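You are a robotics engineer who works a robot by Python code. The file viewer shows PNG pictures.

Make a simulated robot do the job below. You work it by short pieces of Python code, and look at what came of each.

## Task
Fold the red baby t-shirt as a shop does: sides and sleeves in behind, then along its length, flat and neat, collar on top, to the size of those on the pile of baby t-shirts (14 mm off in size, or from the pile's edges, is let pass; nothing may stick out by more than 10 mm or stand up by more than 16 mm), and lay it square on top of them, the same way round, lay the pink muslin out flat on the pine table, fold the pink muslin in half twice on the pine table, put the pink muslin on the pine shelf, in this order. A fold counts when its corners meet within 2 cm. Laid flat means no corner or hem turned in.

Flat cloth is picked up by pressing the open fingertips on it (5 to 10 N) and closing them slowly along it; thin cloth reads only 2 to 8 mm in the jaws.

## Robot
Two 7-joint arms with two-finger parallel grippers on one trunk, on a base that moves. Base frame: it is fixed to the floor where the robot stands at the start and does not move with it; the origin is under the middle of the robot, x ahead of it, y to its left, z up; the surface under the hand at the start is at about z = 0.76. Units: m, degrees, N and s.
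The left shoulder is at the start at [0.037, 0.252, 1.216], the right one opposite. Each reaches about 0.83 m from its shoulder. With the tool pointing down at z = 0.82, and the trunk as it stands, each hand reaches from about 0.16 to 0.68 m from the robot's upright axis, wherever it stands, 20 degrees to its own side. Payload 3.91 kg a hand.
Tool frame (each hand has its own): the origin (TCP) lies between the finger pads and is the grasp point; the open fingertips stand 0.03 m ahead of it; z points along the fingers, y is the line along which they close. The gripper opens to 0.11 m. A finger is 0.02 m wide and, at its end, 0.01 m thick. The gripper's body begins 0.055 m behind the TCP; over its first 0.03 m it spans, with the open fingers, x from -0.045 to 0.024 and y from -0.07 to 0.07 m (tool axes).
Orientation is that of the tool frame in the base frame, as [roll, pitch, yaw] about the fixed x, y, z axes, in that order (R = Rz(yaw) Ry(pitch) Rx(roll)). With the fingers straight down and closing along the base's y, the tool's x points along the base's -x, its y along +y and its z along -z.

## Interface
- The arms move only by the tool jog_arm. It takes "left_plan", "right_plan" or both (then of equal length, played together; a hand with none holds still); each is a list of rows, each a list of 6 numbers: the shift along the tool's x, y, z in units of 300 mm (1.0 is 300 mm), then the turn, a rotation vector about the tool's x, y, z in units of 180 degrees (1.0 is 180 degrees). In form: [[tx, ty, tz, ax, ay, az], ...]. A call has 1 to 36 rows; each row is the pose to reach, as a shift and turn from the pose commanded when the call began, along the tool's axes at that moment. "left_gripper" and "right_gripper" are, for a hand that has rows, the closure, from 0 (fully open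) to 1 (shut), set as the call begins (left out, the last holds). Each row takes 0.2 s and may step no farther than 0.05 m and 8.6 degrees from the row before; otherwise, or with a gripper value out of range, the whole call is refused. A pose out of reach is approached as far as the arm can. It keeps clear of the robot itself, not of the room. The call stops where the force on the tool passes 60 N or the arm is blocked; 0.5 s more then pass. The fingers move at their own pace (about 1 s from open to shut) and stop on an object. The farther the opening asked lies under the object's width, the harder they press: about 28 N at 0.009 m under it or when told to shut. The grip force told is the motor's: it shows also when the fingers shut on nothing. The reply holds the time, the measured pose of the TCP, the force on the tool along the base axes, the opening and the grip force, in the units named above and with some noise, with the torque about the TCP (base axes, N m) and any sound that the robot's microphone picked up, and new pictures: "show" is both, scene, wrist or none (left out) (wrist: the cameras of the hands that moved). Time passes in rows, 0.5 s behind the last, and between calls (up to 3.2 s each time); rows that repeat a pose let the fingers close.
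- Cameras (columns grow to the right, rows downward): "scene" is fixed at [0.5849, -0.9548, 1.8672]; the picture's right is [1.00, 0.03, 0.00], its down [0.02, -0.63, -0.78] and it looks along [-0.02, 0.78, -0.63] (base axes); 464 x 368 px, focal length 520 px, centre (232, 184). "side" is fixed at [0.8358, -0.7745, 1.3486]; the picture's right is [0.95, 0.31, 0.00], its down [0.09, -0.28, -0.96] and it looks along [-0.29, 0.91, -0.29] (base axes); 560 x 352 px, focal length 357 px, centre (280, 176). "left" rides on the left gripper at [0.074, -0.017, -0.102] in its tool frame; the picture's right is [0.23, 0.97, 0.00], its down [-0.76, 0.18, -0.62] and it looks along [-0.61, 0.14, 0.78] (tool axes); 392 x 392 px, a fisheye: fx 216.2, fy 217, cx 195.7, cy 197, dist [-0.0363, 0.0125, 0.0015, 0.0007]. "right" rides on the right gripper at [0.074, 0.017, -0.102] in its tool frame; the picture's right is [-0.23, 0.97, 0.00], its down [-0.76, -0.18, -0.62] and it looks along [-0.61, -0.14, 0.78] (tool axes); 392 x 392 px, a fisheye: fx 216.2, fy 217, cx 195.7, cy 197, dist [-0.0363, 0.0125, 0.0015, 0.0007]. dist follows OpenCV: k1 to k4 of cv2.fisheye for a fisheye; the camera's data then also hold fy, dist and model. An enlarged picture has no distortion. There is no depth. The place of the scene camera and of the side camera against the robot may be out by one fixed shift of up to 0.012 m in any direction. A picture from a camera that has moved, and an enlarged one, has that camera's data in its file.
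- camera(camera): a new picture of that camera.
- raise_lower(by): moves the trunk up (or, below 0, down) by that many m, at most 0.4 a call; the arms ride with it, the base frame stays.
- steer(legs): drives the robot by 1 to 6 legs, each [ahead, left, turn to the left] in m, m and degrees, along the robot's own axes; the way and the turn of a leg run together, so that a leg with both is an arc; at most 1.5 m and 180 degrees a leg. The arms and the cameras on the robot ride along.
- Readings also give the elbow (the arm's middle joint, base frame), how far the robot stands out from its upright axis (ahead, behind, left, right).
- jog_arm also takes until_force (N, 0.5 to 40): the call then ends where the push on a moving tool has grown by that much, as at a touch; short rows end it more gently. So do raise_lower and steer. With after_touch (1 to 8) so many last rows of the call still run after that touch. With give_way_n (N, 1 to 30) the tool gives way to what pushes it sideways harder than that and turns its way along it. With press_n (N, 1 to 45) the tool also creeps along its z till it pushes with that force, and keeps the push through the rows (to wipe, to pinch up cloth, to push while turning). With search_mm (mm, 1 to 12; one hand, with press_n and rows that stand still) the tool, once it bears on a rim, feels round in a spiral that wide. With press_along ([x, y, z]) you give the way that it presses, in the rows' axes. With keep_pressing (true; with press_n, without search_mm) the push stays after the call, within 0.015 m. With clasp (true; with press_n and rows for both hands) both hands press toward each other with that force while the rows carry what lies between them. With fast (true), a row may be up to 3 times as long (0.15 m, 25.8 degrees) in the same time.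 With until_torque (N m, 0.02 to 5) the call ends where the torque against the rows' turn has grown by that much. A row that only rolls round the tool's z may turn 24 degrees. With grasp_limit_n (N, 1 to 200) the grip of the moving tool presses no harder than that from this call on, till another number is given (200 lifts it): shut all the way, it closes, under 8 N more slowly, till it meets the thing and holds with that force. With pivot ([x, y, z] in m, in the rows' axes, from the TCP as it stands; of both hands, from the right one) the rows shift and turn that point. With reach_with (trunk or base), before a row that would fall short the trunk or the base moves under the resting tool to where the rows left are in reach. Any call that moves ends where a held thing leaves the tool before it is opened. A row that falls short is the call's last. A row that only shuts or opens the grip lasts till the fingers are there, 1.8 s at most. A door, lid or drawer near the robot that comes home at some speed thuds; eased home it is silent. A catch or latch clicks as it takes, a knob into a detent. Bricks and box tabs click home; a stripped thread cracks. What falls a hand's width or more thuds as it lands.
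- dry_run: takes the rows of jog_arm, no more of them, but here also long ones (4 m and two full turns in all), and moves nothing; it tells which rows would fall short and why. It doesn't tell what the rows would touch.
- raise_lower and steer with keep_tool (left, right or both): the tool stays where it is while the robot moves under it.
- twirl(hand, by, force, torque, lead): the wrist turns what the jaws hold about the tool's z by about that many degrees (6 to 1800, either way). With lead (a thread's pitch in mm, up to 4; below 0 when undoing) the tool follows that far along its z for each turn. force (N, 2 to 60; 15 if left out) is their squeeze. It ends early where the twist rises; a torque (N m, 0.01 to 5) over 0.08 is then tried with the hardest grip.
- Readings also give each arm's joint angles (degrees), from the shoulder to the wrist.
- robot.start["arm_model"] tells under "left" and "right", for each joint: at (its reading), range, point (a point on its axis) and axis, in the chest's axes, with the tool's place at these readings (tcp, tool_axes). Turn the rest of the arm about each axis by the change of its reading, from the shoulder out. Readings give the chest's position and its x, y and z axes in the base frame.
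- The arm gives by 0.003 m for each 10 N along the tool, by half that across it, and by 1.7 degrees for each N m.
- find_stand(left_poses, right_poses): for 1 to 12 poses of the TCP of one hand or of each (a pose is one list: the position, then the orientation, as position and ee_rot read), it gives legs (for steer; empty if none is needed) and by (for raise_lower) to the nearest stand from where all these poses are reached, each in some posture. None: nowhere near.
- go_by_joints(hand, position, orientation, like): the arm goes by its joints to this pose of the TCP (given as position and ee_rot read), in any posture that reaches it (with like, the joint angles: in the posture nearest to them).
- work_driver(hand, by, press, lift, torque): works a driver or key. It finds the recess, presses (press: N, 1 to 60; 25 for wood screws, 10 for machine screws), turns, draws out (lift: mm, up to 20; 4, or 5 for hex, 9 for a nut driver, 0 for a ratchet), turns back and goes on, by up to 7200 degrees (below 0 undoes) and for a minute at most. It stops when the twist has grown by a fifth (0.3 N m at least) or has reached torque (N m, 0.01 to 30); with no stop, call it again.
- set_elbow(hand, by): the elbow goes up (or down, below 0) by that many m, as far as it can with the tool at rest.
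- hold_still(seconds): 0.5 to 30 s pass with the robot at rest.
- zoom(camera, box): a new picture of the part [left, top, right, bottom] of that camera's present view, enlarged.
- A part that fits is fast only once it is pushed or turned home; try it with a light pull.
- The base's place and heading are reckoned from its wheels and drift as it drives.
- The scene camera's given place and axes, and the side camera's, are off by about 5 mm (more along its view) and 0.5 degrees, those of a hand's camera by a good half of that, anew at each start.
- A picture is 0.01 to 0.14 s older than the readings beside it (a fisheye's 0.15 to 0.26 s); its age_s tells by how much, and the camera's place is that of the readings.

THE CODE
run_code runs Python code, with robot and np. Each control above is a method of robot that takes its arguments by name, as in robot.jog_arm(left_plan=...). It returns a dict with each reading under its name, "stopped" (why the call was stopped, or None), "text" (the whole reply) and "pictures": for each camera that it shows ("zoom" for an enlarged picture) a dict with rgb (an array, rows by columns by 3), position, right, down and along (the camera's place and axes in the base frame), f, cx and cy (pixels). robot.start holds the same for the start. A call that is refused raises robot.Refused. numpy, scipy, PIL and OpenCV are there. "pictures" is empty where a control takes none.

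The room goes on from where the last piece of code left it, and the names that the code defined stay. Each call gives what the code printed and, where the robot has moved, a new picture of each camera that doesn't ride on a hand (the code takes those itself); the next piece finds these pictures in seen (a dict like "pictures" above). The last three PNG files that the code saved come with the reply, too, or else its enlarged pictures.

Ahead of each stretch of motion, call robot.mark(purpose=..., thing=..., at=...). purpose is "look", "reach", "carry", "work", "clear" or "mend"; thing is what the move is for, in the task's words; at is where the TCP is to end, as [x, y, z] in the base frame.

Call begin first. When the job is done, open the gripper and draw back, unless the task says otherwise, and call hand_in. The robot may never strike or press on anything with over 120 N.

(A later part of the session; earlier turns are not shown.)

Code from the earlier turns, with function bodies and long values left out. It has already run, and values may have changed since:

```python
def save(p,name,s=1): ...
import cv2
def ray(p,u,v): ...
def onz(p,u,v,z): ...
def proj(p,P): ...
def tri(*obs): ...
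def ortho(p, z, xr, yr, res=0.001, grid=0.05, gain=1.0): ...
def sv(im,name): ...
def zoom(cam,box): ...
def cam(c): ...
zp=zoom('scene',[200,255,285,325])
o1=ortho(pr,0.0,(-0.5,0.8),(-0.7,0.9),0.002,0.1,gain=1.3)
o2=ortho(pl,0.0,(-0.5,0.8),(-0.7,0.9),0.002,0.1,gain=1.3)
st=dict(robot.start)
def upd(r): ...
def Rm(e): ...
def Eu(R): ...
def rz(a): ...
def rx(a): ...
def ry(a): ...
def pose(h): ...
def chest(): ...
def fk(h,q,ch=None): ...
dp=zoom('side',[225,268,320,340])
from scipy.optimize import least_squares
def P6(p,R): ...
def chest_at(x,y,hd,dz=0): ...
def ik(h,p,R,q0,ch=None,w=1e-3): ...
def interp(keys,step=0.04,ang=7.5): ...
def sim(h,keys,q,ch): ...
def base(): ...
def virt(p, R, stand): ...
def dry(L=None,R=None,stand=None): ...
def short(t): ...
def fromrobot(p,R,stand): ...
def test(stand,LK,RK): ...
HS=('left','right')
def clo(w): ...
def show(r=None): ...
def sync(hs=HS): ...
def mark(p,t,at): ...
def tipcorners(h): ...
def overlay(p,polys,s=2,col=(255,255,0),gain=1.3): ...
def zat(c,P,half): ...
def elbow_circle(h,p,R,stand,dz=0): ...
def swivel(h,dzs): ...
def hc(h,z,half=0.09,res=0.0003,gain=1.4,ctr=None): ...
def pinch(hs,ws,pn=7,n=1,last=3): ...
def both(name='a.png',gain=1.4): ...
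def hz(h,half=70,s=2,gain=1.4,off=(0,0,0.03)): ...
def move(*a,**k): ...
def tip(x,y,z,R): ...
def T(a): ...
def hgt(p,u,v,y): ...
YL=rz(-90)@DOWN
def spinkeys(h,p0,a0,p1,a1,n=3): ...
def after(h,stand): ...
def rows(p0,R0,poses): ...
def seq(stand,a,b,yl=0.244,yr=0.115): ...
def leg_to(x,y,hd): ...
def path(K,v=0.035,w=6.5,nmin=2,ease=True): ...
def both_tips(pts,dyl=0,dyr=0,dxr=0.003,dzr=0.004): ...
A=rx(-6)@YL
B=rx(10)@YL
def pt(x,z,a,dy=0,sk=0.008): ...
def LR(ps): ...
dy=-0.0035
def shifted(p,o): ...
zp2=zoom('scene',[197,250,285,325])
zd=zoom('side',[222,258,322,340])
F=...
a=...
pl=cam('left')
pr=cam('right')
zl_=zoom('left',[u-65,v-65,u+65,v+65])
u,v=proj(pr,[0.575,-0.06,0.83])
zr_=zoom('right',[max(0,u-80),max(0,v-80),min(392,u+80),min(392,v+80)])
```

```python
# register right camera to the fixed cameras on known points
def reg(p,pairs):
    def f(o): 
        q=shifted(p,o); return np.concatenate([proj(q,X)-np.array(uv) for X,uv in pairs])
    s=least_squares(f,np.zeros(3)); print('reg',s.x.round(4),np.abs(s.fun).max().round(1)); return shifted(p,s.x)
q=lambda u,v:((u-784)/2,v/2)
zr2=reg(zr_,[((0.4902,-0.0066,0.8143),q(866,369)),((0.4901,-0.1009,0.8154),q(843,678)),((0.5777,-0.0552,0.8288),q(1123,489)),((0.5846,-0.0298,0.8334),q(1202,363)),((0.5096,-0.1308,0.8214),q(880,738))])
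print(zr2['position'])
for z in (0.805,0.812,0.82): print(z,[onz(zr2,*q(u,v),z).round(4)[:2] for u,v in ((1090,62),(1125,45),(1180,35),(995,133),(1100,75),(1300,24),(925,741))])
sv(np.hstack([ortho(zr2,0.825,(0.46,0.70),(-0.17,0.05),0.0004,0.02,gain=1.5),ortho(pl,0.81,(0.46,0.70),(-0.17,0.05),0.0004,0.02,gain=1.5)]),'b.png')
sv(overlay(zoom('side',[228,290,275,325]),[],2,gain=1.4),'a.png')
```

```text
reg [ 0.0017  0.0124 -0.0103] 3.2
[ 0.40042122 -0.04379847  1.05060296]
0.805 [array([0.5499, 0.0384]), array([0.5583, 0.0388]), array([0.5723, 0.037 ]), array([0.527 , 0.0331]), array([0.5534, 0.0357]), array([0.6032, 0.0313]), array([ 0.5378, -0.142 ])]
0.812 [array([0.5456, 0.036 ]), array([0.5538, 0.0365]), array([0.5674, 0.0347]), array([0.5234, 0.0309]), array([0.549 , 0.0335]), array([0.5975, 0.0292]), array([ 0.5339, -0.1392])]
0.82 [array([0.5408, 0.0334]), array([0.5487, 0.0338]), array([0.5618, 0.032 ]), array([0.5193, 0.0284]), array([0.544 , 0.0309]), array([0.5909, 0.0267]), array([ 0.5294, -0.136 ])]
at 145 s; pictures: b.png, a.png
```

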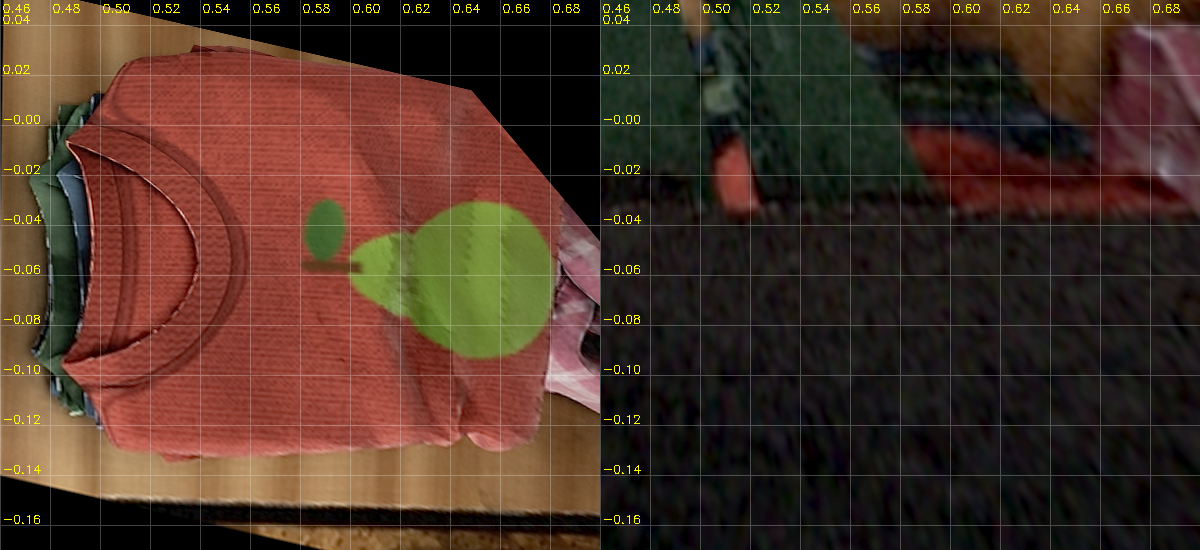

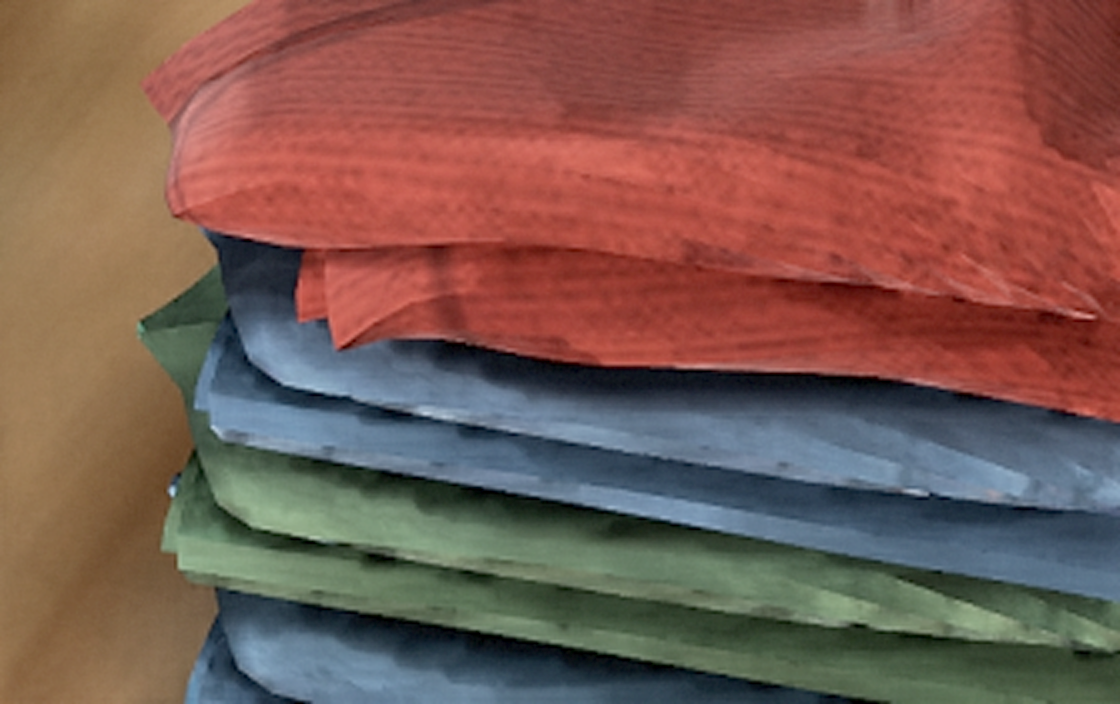

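```python
from scipy.ndimage import gaussian_filter, uniform_filter, median_filter
def zavg(c,box,n=3):
    ps=[zoom(c,box) for _ in range(n)]; p=dict(ps[0]); p['rgb']=np.mean([np.asarray(x['rgb'],float) for x in ps],0); return p
def samp(p,X,Y,Zs):
    uv=proj(p,np.stack([X,Y,Zs],-1)).astype('float32')
    g=np.log(np.asarray(p['rgb'],float).sum(2)+15).astype('float32')
    return cv2.remap(g,uv[...,0]-0.5,uv[...,1]-0.5,cv2.INTER_LINEAR,borderMode=cv2.BORDER_REPLICATE)
def sweep(ps,pairs,xr,yr,zs,res=0.0006,s1=1.0,s2=5,win=9):
    X,Y=np.meshgrid(np.arange(xr[0],xr[1],res),np.arange(yr[1],yr[0],-res)); C=[]
    for z in zs:
        I=[samp(p,X,Y,np.full_like(X,z)) for p in ps]; I=[gaussian_filter(i,s1)-gaussian_filter(i,s2) for i in I]
        V=[gaussian_filter(i*i,win)+1e-6 for i in I]
        C.append(np.mean([gaussian_filter(I[a]*I[b],win)/np.sqrt(V[a]*V[b]) for a,b in pairs],0))
    C=gaussian_filter(np.array(C),(0.7,3,3)); return X,Y,zs[C.argmax(0)],C.max(0)
def hmap(X,Y,H,Cf,lo,hi,s=2,step=25,thr=0.25):
    im=cv2.applyColorMap(np.clip((H-lo)/(hi-lo)*255,0,255).astype('uint8'),cv2.COLORMAP_JET)[...,::-1].copy(); im[Cf<thr]//=3
    im=cv2.resize(im,None,fx=s,fy=s,interpolation=cv2.INTER_NEAREST)
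    for i in range(step//2,H.shape[0],step):
        for j in range(step//2,H.shape[1],step):
            cv2.putText(im,'%d'%round(H[i,j]*1000-800),(j*s-8,i*s+4),0,0.45,(255,255,255),1)
    for j in range(step//2,H.shape[1],step*2): cv2.putText(im,'%.3f'%X[0,j],(j*s-15,10),0,0.4,(255,255,0),1)
    for i in range(step//2,H.shape[0],step*2): cv2.putText(im,'%.3f'%Y[i,0],(0,i*s+16),0,0.4,(255,255,0),1)
    return im
sa=zavg('scene',[200,250,282,315]); da=zavg('side',[226,260,322,322])
u,v=proj(pr,[0.585,-0.06,0.83]); ra=shifted(zavg('right',[u-90,v-90,u+90,v+90]),np.array([0.0017,0.0124,-0.0103]))
zs_=np.arange(0.80,0.856,0.001)
o1=sweep([sa,da,ra],[(0,1),(0,2),(1,2)],(0.48,0.69),(-0.14,0.04),zs_)
o2=sweep([sa,da],[(0,1)],(0.48,0.69),(-0.14,0.04),zs_)
sv(np.hstack([hmap(*o1,0.805,0.85),hmap(*o2,0.805,0.85)]),'a.png')
o3=sweep([zp,dp],[(0,1)],(0.48,0.69),(-0.14,0.04),np.arange(0.78,0.83,0.001),s1=1.5,s2=8)
sv(hmap(*o3,0.785,0.83),'b.png')
```

```text
Traceback (most recent call last):
  File "code65", line 26, in <module>
    u,v=proj(pr,[0.585,-0.06,0.83]); ra=shifted(zavg('right',[u-90,v-90,u+90,v+90]),np.array([0.0017,0.0124,-0.0103]))
                                                ~~~~^^^^^^^^^^^^^^^^^^^^^^^^^^^^^^^
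  File "code65", line 4, in zavg
    ps=[zoom(c,box) for _ in range(n)]; p=dict(ps[0]); p['rgb']=np.mean([np.asarray(x['rgb'],float) for x in ps],0); return p
        ~~~~^^^^^^^
  File "code2", line 46, in zoom
    def zoom(cam,box): return robot.zoom(camera=cam,box=[float(b) for b in box])['pictures']['zoom']
                              ~~~~~~~~~~^^^^^^^^^^^^^^^^^^^^^^^^^^^^^^^^^^^^^^^^
Refused: -41.789406381739695 is not a number from 0 to 392
at 145 s; pictures: 413_zoom.png, 414_zoom.png, 415_zoom.png
```

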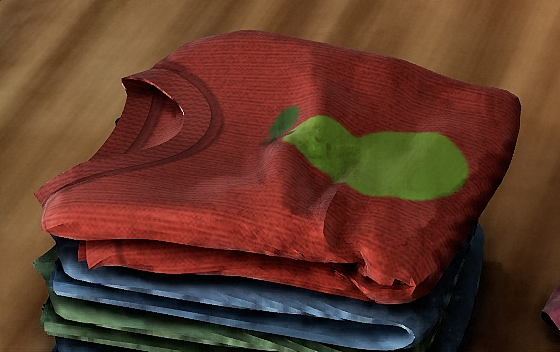

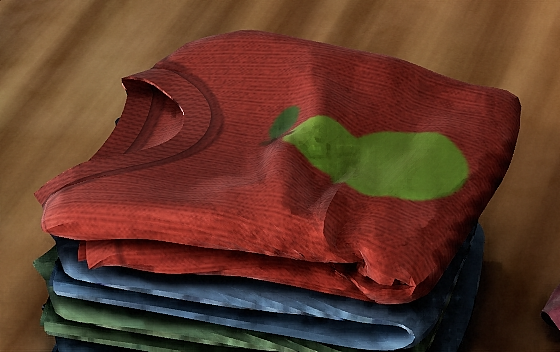

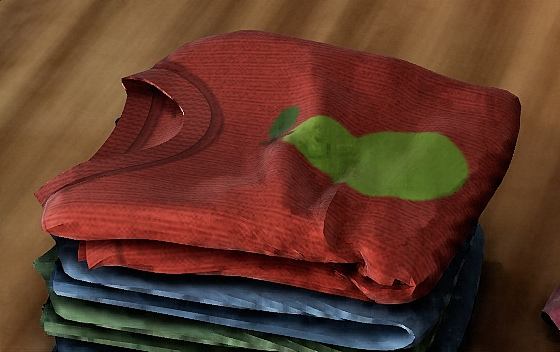

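```python
ra=shifted(zavg('right',[max(0,u-90),0,min(392,u+90),min(392,u+90)-max(0,u-90)]),np.array([0.0017,0.0124,-0.0103]))
ra=zr2
zs_=np.arange(0.80,0.856,0.001)
o1=sweep([sa,da,ra],[(0,1),(0,2),(1,2)],(0.48,0.69),(-0.14,0.04),zs_)
o2=sweep([sa,da],[(0,1)],(0.48,0.69),(-0.14,0.04),zs_)
sv(np.hstack([hmap(*o1,0.805,0.85),hmap(*o2,0.805,0.85)]),'a.png')
o3=sweep([zp,dp],[(0,1)],(0.48,0.69),(-0.14,0.04),np.arange(0.78,0.83,0.001),s1=1.5,s2=8)
sv(hmap(*o3,0.785,0.83),'b.png')
```

```text
at 145 s; pictures: a.png, b.png
```

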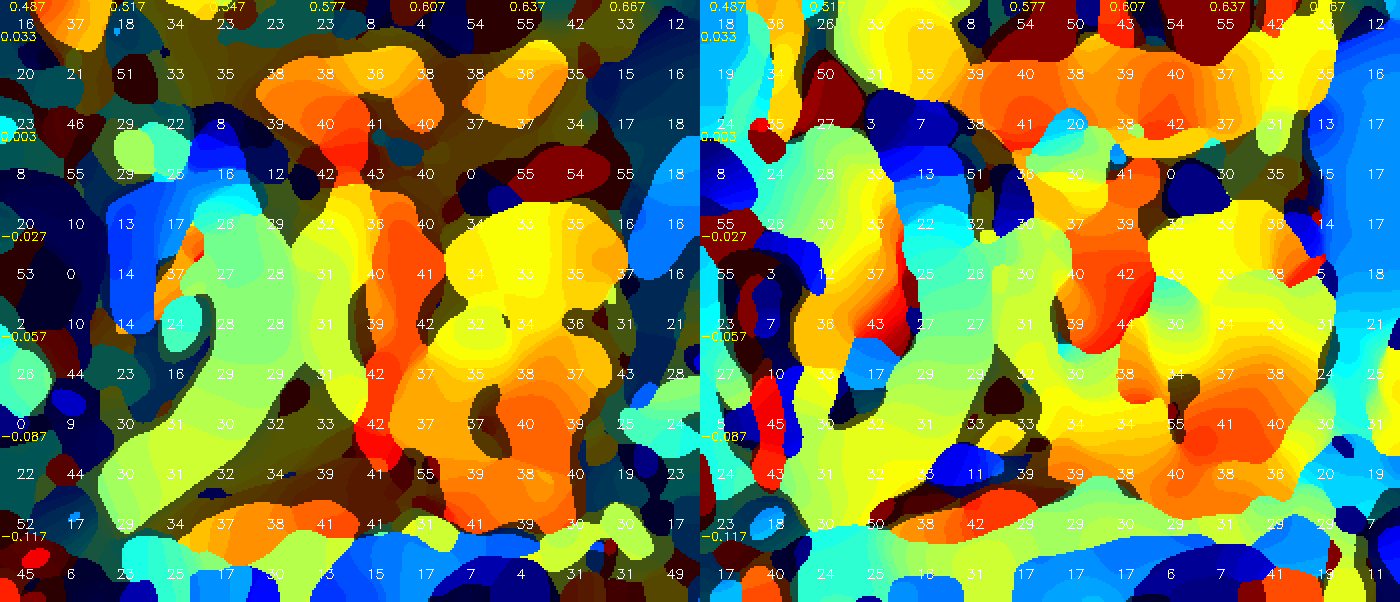

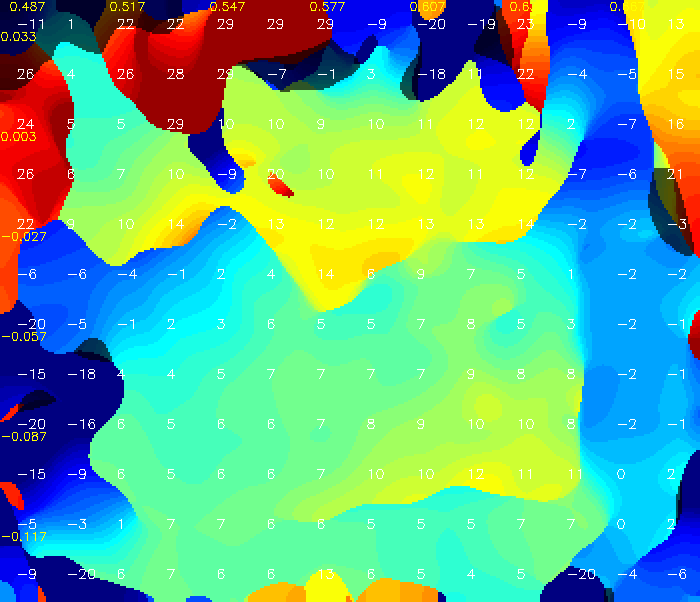

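```python
mark('reach','red baby t-shirt',(0.555,0.035,0.84))
r=move(L=[tip(0.53,0.09,0.87,YL),tip(0.555,0.052,0.815,YL)],R=[tip(0.49,-0.178,0.89,YL),tip(0.543,-0.182,0.82,YL)],v=0.03,gl=0.014,gr=0.010)
pl=cam('left');pr=cam('right')
sv(np.hstack([overlay(zoom('left',[80,60,320,300]),[],2,gain=1.7),overlay(zoom('right',[70,0,310,240]),[],2,gain=1.7)]),'a.png')
sv(overlay(zoom('side',[222,250,322,340]),[t+np.array([0.005,0.011,-0.009]) for h in HS for t in tipcorners(h)],2),'c.png')
sv(np.hstack([hc('left',0.815,0.07,0.00025,1.7),hc('right',0.825,0.07,0.00025,1.7)]),'b.png')
```

```text
left [0.5553, 0.0528, 0.8448] [180.0, -0.2, 90.0] F [0.0, 0.2, 0.2] w 0.0143 g 0.2 elb [0.384, 0.3091, 1.0371] q [98.5, 12.2, -81.8, 81.4, -108.3, 91.5, 151.5]
right [0.5425, -0.1821, 0.8504] [-179.9, 0.0, 90.2] F [-0.3, 0.1, 0.2] w 0.0101 g 0.0 elb [0.3941, -0.4521, 1.054] q [97.2, 44.5, -81.3, 105.8, -104.7, 88.9, -23.6]
t 148.0 base [0.039, -0.0252, 6.2] chest [0.083, -0.0186, 1.1456] out [0.58, 0.29, 0.36, 0.53] stopped None
left joints allow a turn about the tool's z of: [320.0, -20.0]
right joints allow a turn about the tool's z of: [200.0, -150.0]
stops so far: 1
at 148 s; pictures: scene, side, a.png, c.png, b.png
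```

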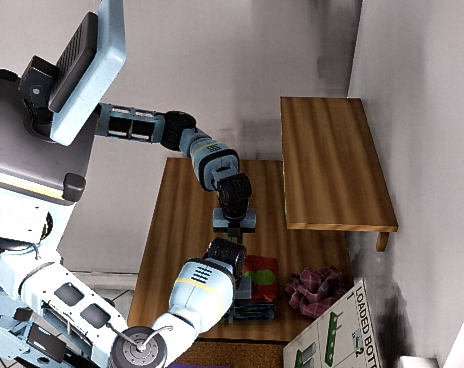

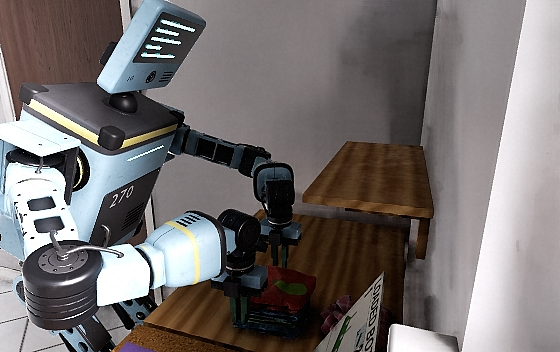

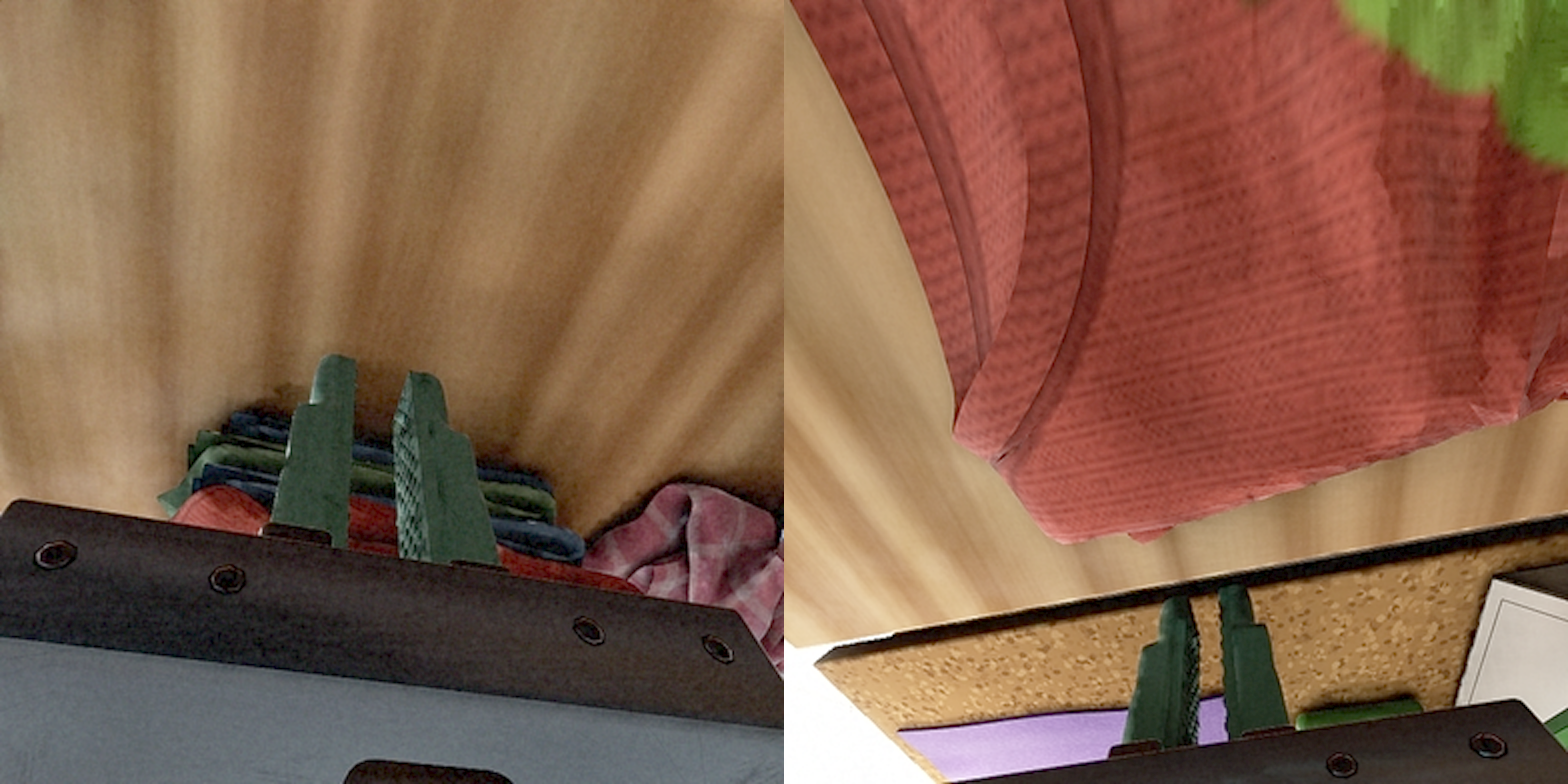

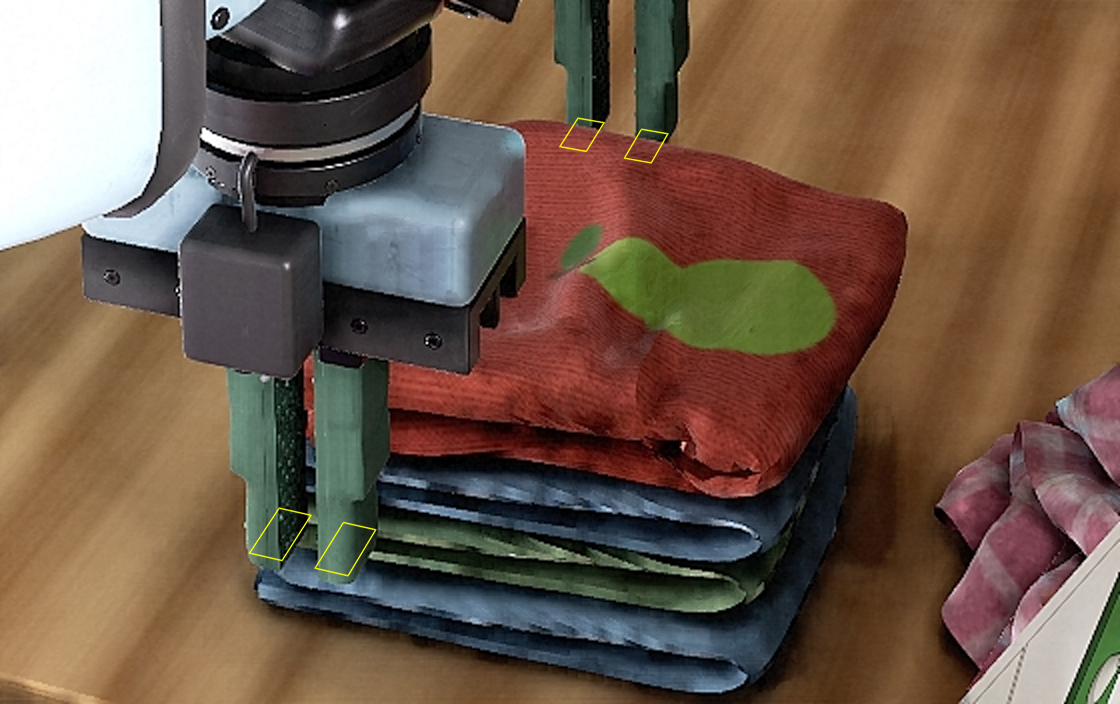

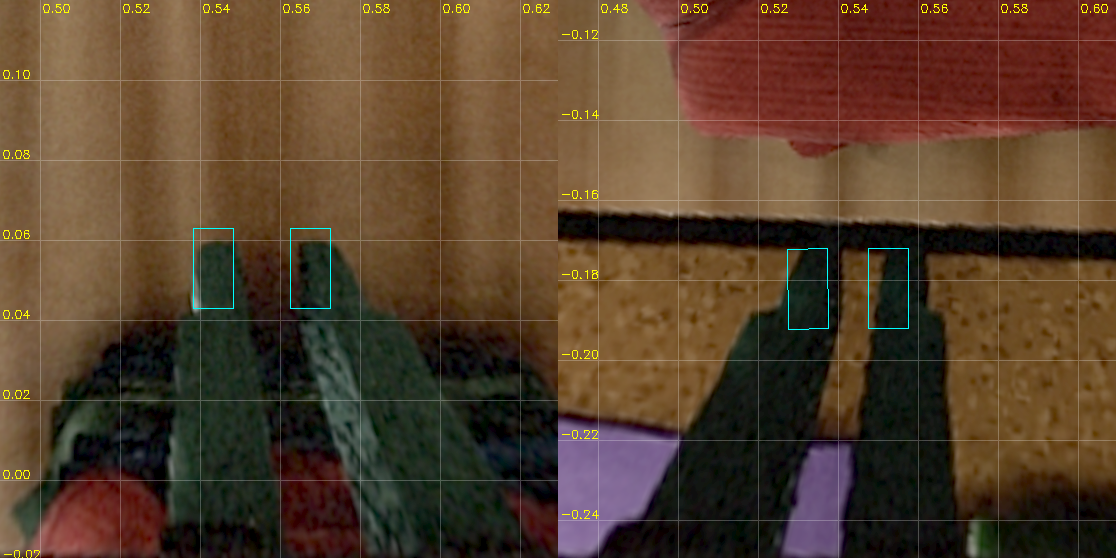

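```python
mark('work','red baby t-shirt',(0.55,0.011,0.85))
Al=rx(-3)@YL; Br=rx(3)@YL
r=move(L=[tip(0.551,0.034,0.815,Al),tip(0.550,0.020,0.816,Al),tip(0.550,0.010,0.821,Al)],R=[tip(0.537,-0.168,0.817,Br),tip(0.537,-0.156,0.817,Br),tip(0.537,-0.146,0.820,Br)],v=0.006,gr=0.005,quiet=True)
print(st['left_contact_force'],st['right_contact_force'],st['left_position'],st['right_position'])
a=overlay(zoom('side',[222,250,322,340]),[],2)
r=move(L=[tip(0.550,0.030,0.826,Al),tip(0.57,0.032,0.865,Al),tip(0.592,0.0,0.875,Al)],R=[tip(0.537,-0.163,0.826,Br),tip(0.57,-0.165,0.87,Br),tip(0.592,-0.15,0.88,Br)],v=0.015,quiet=True)
pl=cam('left');pr=cam('right')
sv(a,'a.png')
sv(np.hstack([overlay(zoom('left',[60,40,320,300]),[],2,gain=1.7),overlay(zoom('right',[40,0,320,280]),[],2,gain=1.7)]),'b.png')
sv(overlay(zoom('side',[222,250,322,340]),[],2),'c.png')
```

```text
[0.1, 0.4, 0.3] [-0.5, -0.7, 0.3] [0.5501, 0.011, 0.8508] [0.5379, -0.1476, 0.8499]
at 153 s; pictures: scene, side, a.png, b.png, c.png
```

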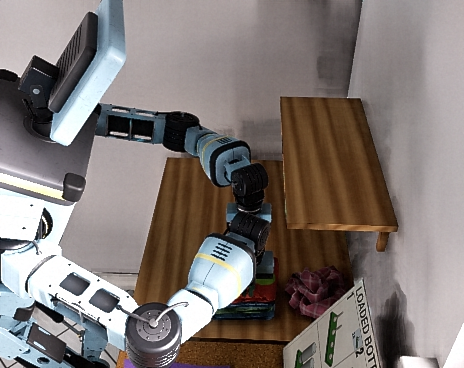

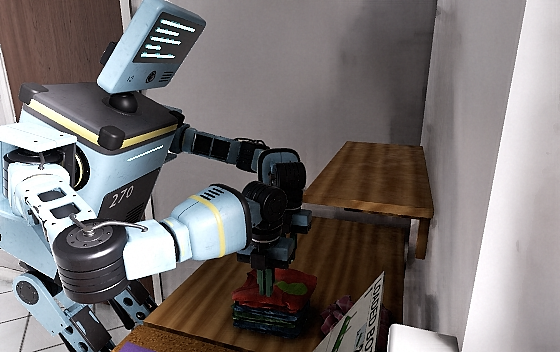

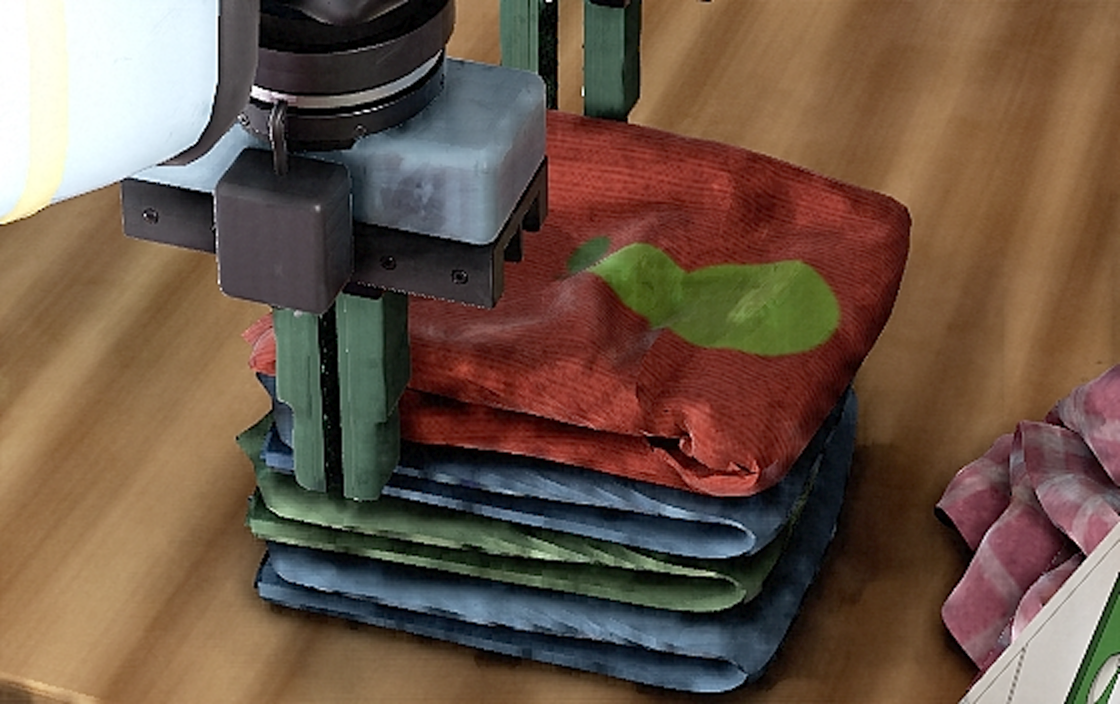

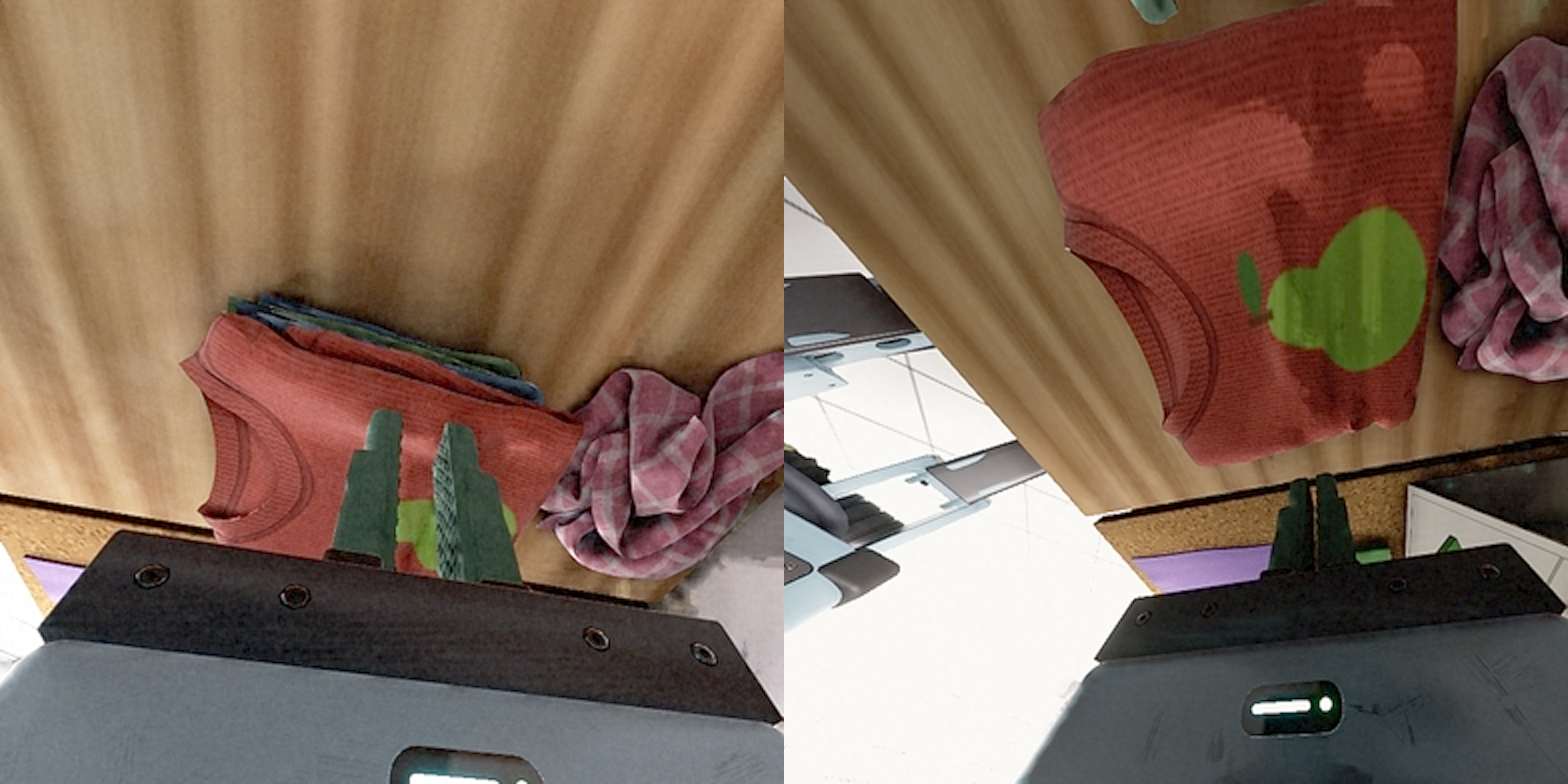

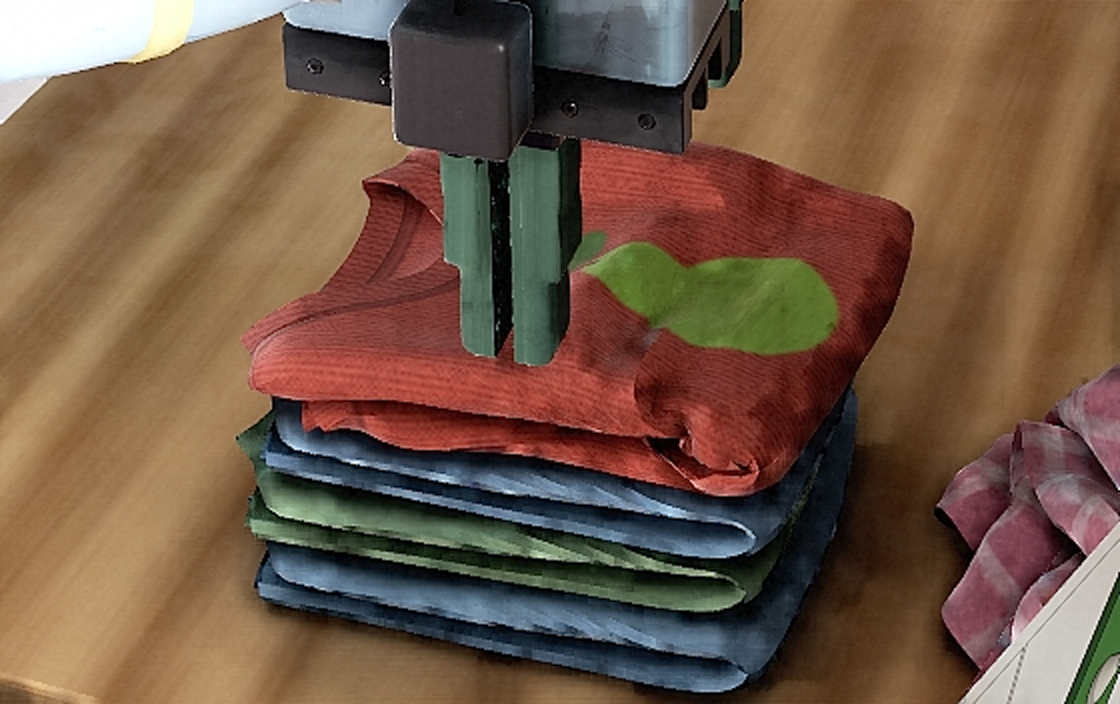

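```python
def zc(h,P,half):
    p=cam(h); u,v=proj(p,P); u=np.clip(u,half,392-half); v=np.clip(v,half,392-half); return zavg(h,[u-half,v-half,u+half,v+half])
la=zc('left',[0.585,-0.035,0.83],80); ra=zc('right',[0.585,-0.07,0.835],100); da=zavg('side',[226,256,322,322])
sv(np.hstack([overlay(la,[],2,gain=1.7),overlay(ra,[],2,gain=1.7)]),'a.png'); sv(overlay(da,[],2),'b.png')
```

```text
at 153 s; pictures: a.png, b.png
```

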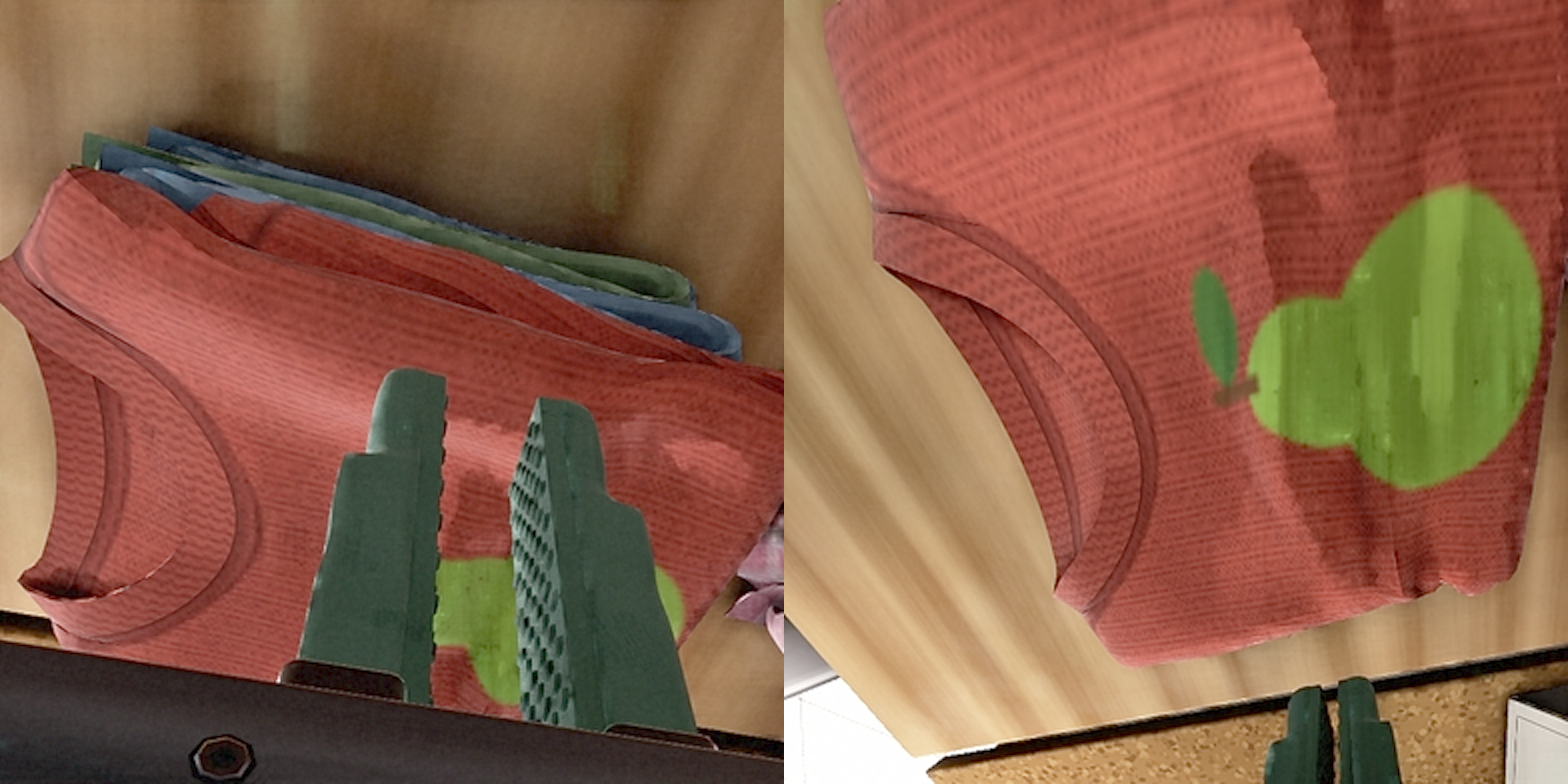

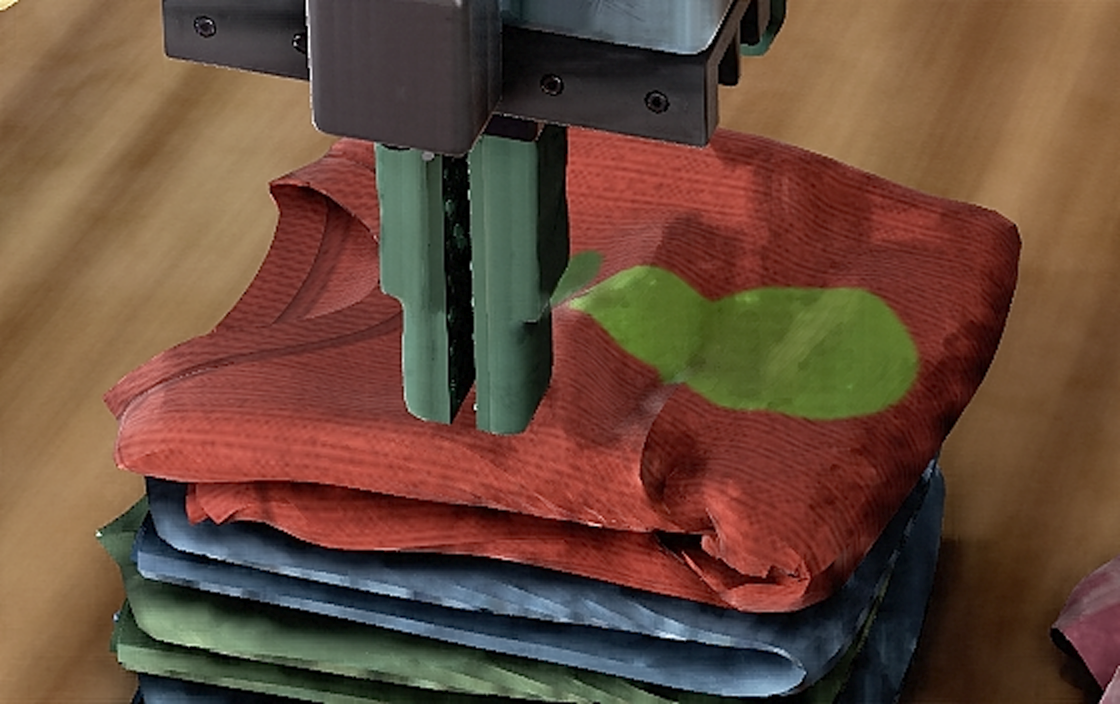

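```python
ra2=reg(ra,[((0.4902,-0.0066,0.8143),q(874,262)),((0.4901,-0.1009,0.8154),q(1056,594)),((0.5096,-0.1308,0.8214),q(1118,662)),((0.6169,-0.0416,0.8324),q(1341,298))])
for k,a,b in [('colL',q(874,262),(270,184)),('colR',q(1056,594),(105,393)),('leaftop',q(1203,268),(597,253)),('waistL',q(1341,298),(712,300)),('waistR',q(1355,446),(677,383)),('pearL',q(1462,185),(850,289)),('foldR',q(1505,582),(805,575))]:
    print(k,[np.round(x,4) for x in tri((ra2,*a),(da,b[0]/2,b[1]/2))])
la2=shifted(la,np.array([0.007,0.017,-0.008]))
print('colR via left',tri((la2,10,290),(da,105/2,393/2)),tri((la2,10,290),(ra2,*q(1056,594))))
zs_=np.arange(0.80,0.862,0.001)
o1=sweep([da,ra2],[(0,1)],(0.48,0.69),(-0.14,0.04),zs_,s1=1.5,s2=8,win=8)
o2=sweep([la2,ra2],[(0,1)],(0.48,0.69),(-0.14,0.04),zs_,s1=1.0,s2=5,win=8)
sv(np.hstack([hmap(*o1,0.805,0.86),hmap(*o2,0.805,0.86)]),'a.png')
pl=cam('left');pr=cam('right')
sv(np.hstack([ortho(shifted(pl,np.array([0.007,0.017,-0.008])),0.82,(0.46,0.70),(-0.17,0.05),0.0004,0.02,gain=1.6),ortho(shifted(pr,ra2['position']-ra['position']),0.832,(0.46,0.70),(-0.17,0.05),0.0004,0.02,gain=1.6)]),'b.png')
```

```text
reg [-0.0007  0.0054 -0.0108] 9.1
colL [array([ 0.4928, -0.0058,  0.8172]), array([0.0001, 0.0001])]
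colR [array([ 0.4916, -0.0977,  0.8171]), array([0.0009, 0.0009])]
leaftop [array([ 0.5866, -0.0318,  0.8328]), array([0.0013, 0.0013])]
waistL [array([ 0.6197, -0.0458,  0.8356]), array([0.0009, 0.0009])]
waistR [array([ 0.619 , -0.0769,  0.834 ]), array([0.0027, 0.0027])]
pearL [array([ 0.6503, -0.0348,  0.8379]), array([0.0001, 0.0001])]
foldR [array([ 0.6634, -0.128 ,  0.8312]), array([0.002, 0.002])]
colR via left (array([ 0.49287258, -0.09777765,  0.81660909]), [0.002257151800844452, 0.0022571518008445376]) (array([ 0.49385082, -0.09745   ,  0.8165509 ]), [0.0013618348863385843, 0.0013618348863384919])
at 153 s; pictures: a.png, b.png
```

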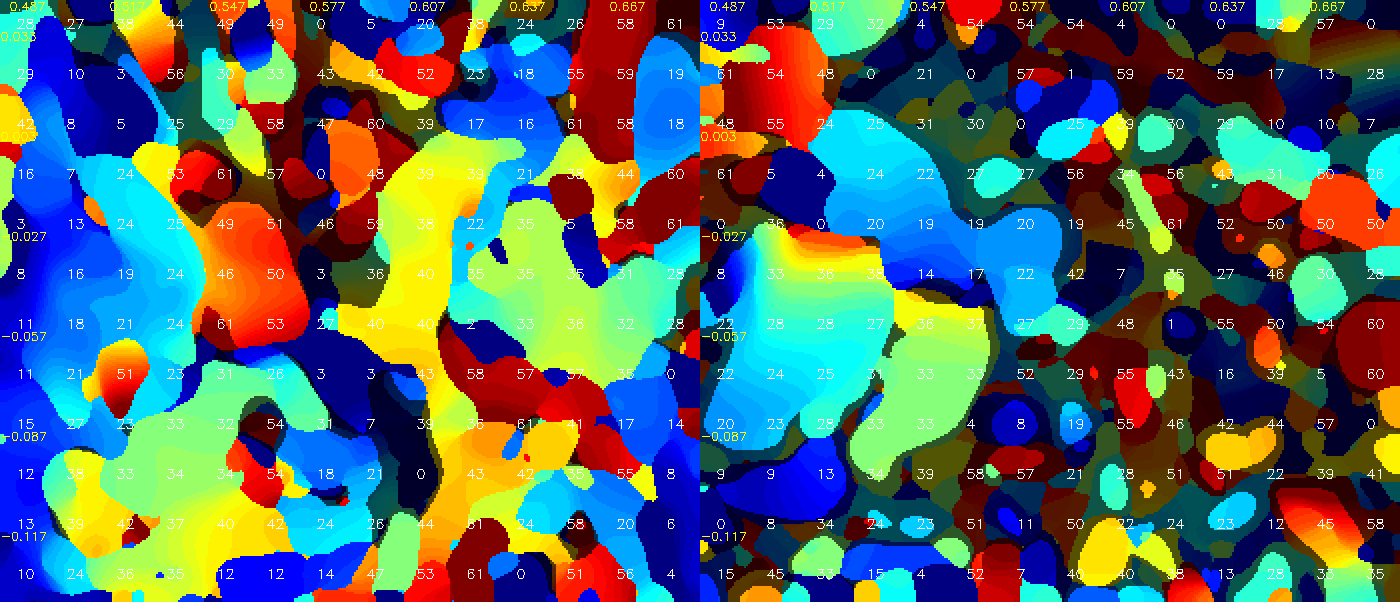

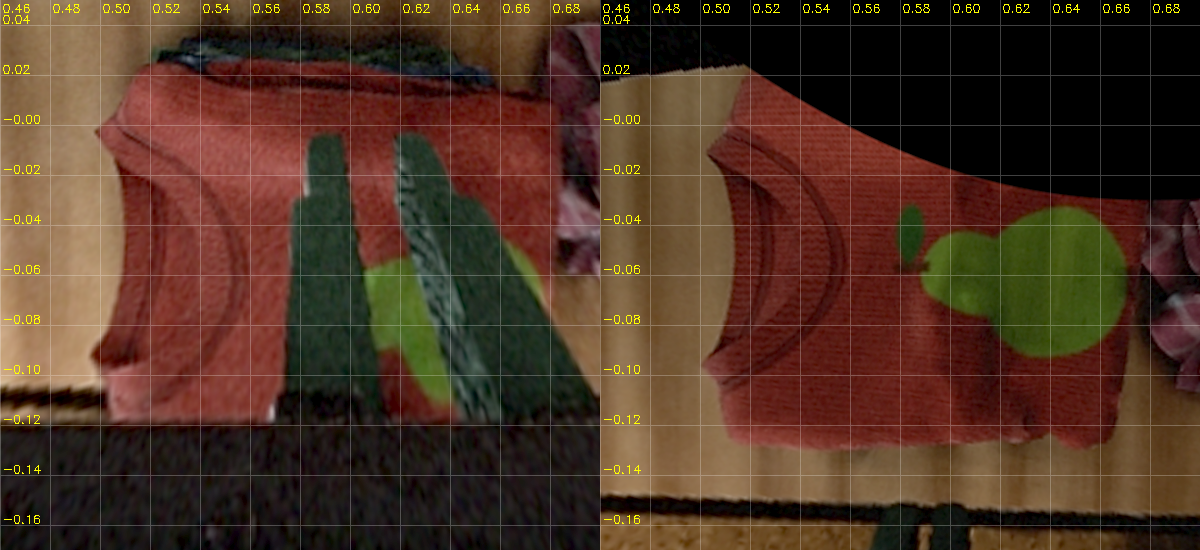

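```python
for (u,v) in [(600,128),(720,130),(800,155),(900,192),(1000,212)]:
    print('now',hgt(da,u/2,v/2,0.008),hgt(da,u/2,v/2,0.016))
zd0=zd
for (u,v) in [(530,63),(650,80),(750,102),(850,140),(925,154)]:
    print('before',hgt(zd0,u/2,v/2,0.012),hgt(zd0,u/2,v/2,0.02))
sv(overlay(zoom('side',[245,255,305,295]),[],2),'a.png'); sv(overlay(zoom('scene',[200,245,285,315]),[],2,gain=1.5),'b.png')
```

```text
now [0.5756 0.008  0.8409] [0.5729 0.016  0.8358]
now [0.6064 0.008  0.8462] [0.604  0.016  0.8411]
now [0.6266 0.008  0.8432] [0.6245 0.016  0.838 ]
now [0.6517 0.008  0.8379] [0.6498 0.016  0.8327]
now [0.6763 0.008  0.8373] [0.6746 0.016  0.832 ]
before [0.5484 0.012  0.8415] [0.5454 0.02   0.8363]
before [0.5874 0.012  0.8429] [0.5848 0.02   0.8378]
before [0.6192 0.012  0.8413] [0.617  0.02   0.8362]
before [0.6505 0.012  0.8343] [0.6486 0.02   0.8291]
before [0.6736 0.012  0.8341] [0.6719 0.02   0.8289]
at 153 s; pictures: a.png, b.png
```

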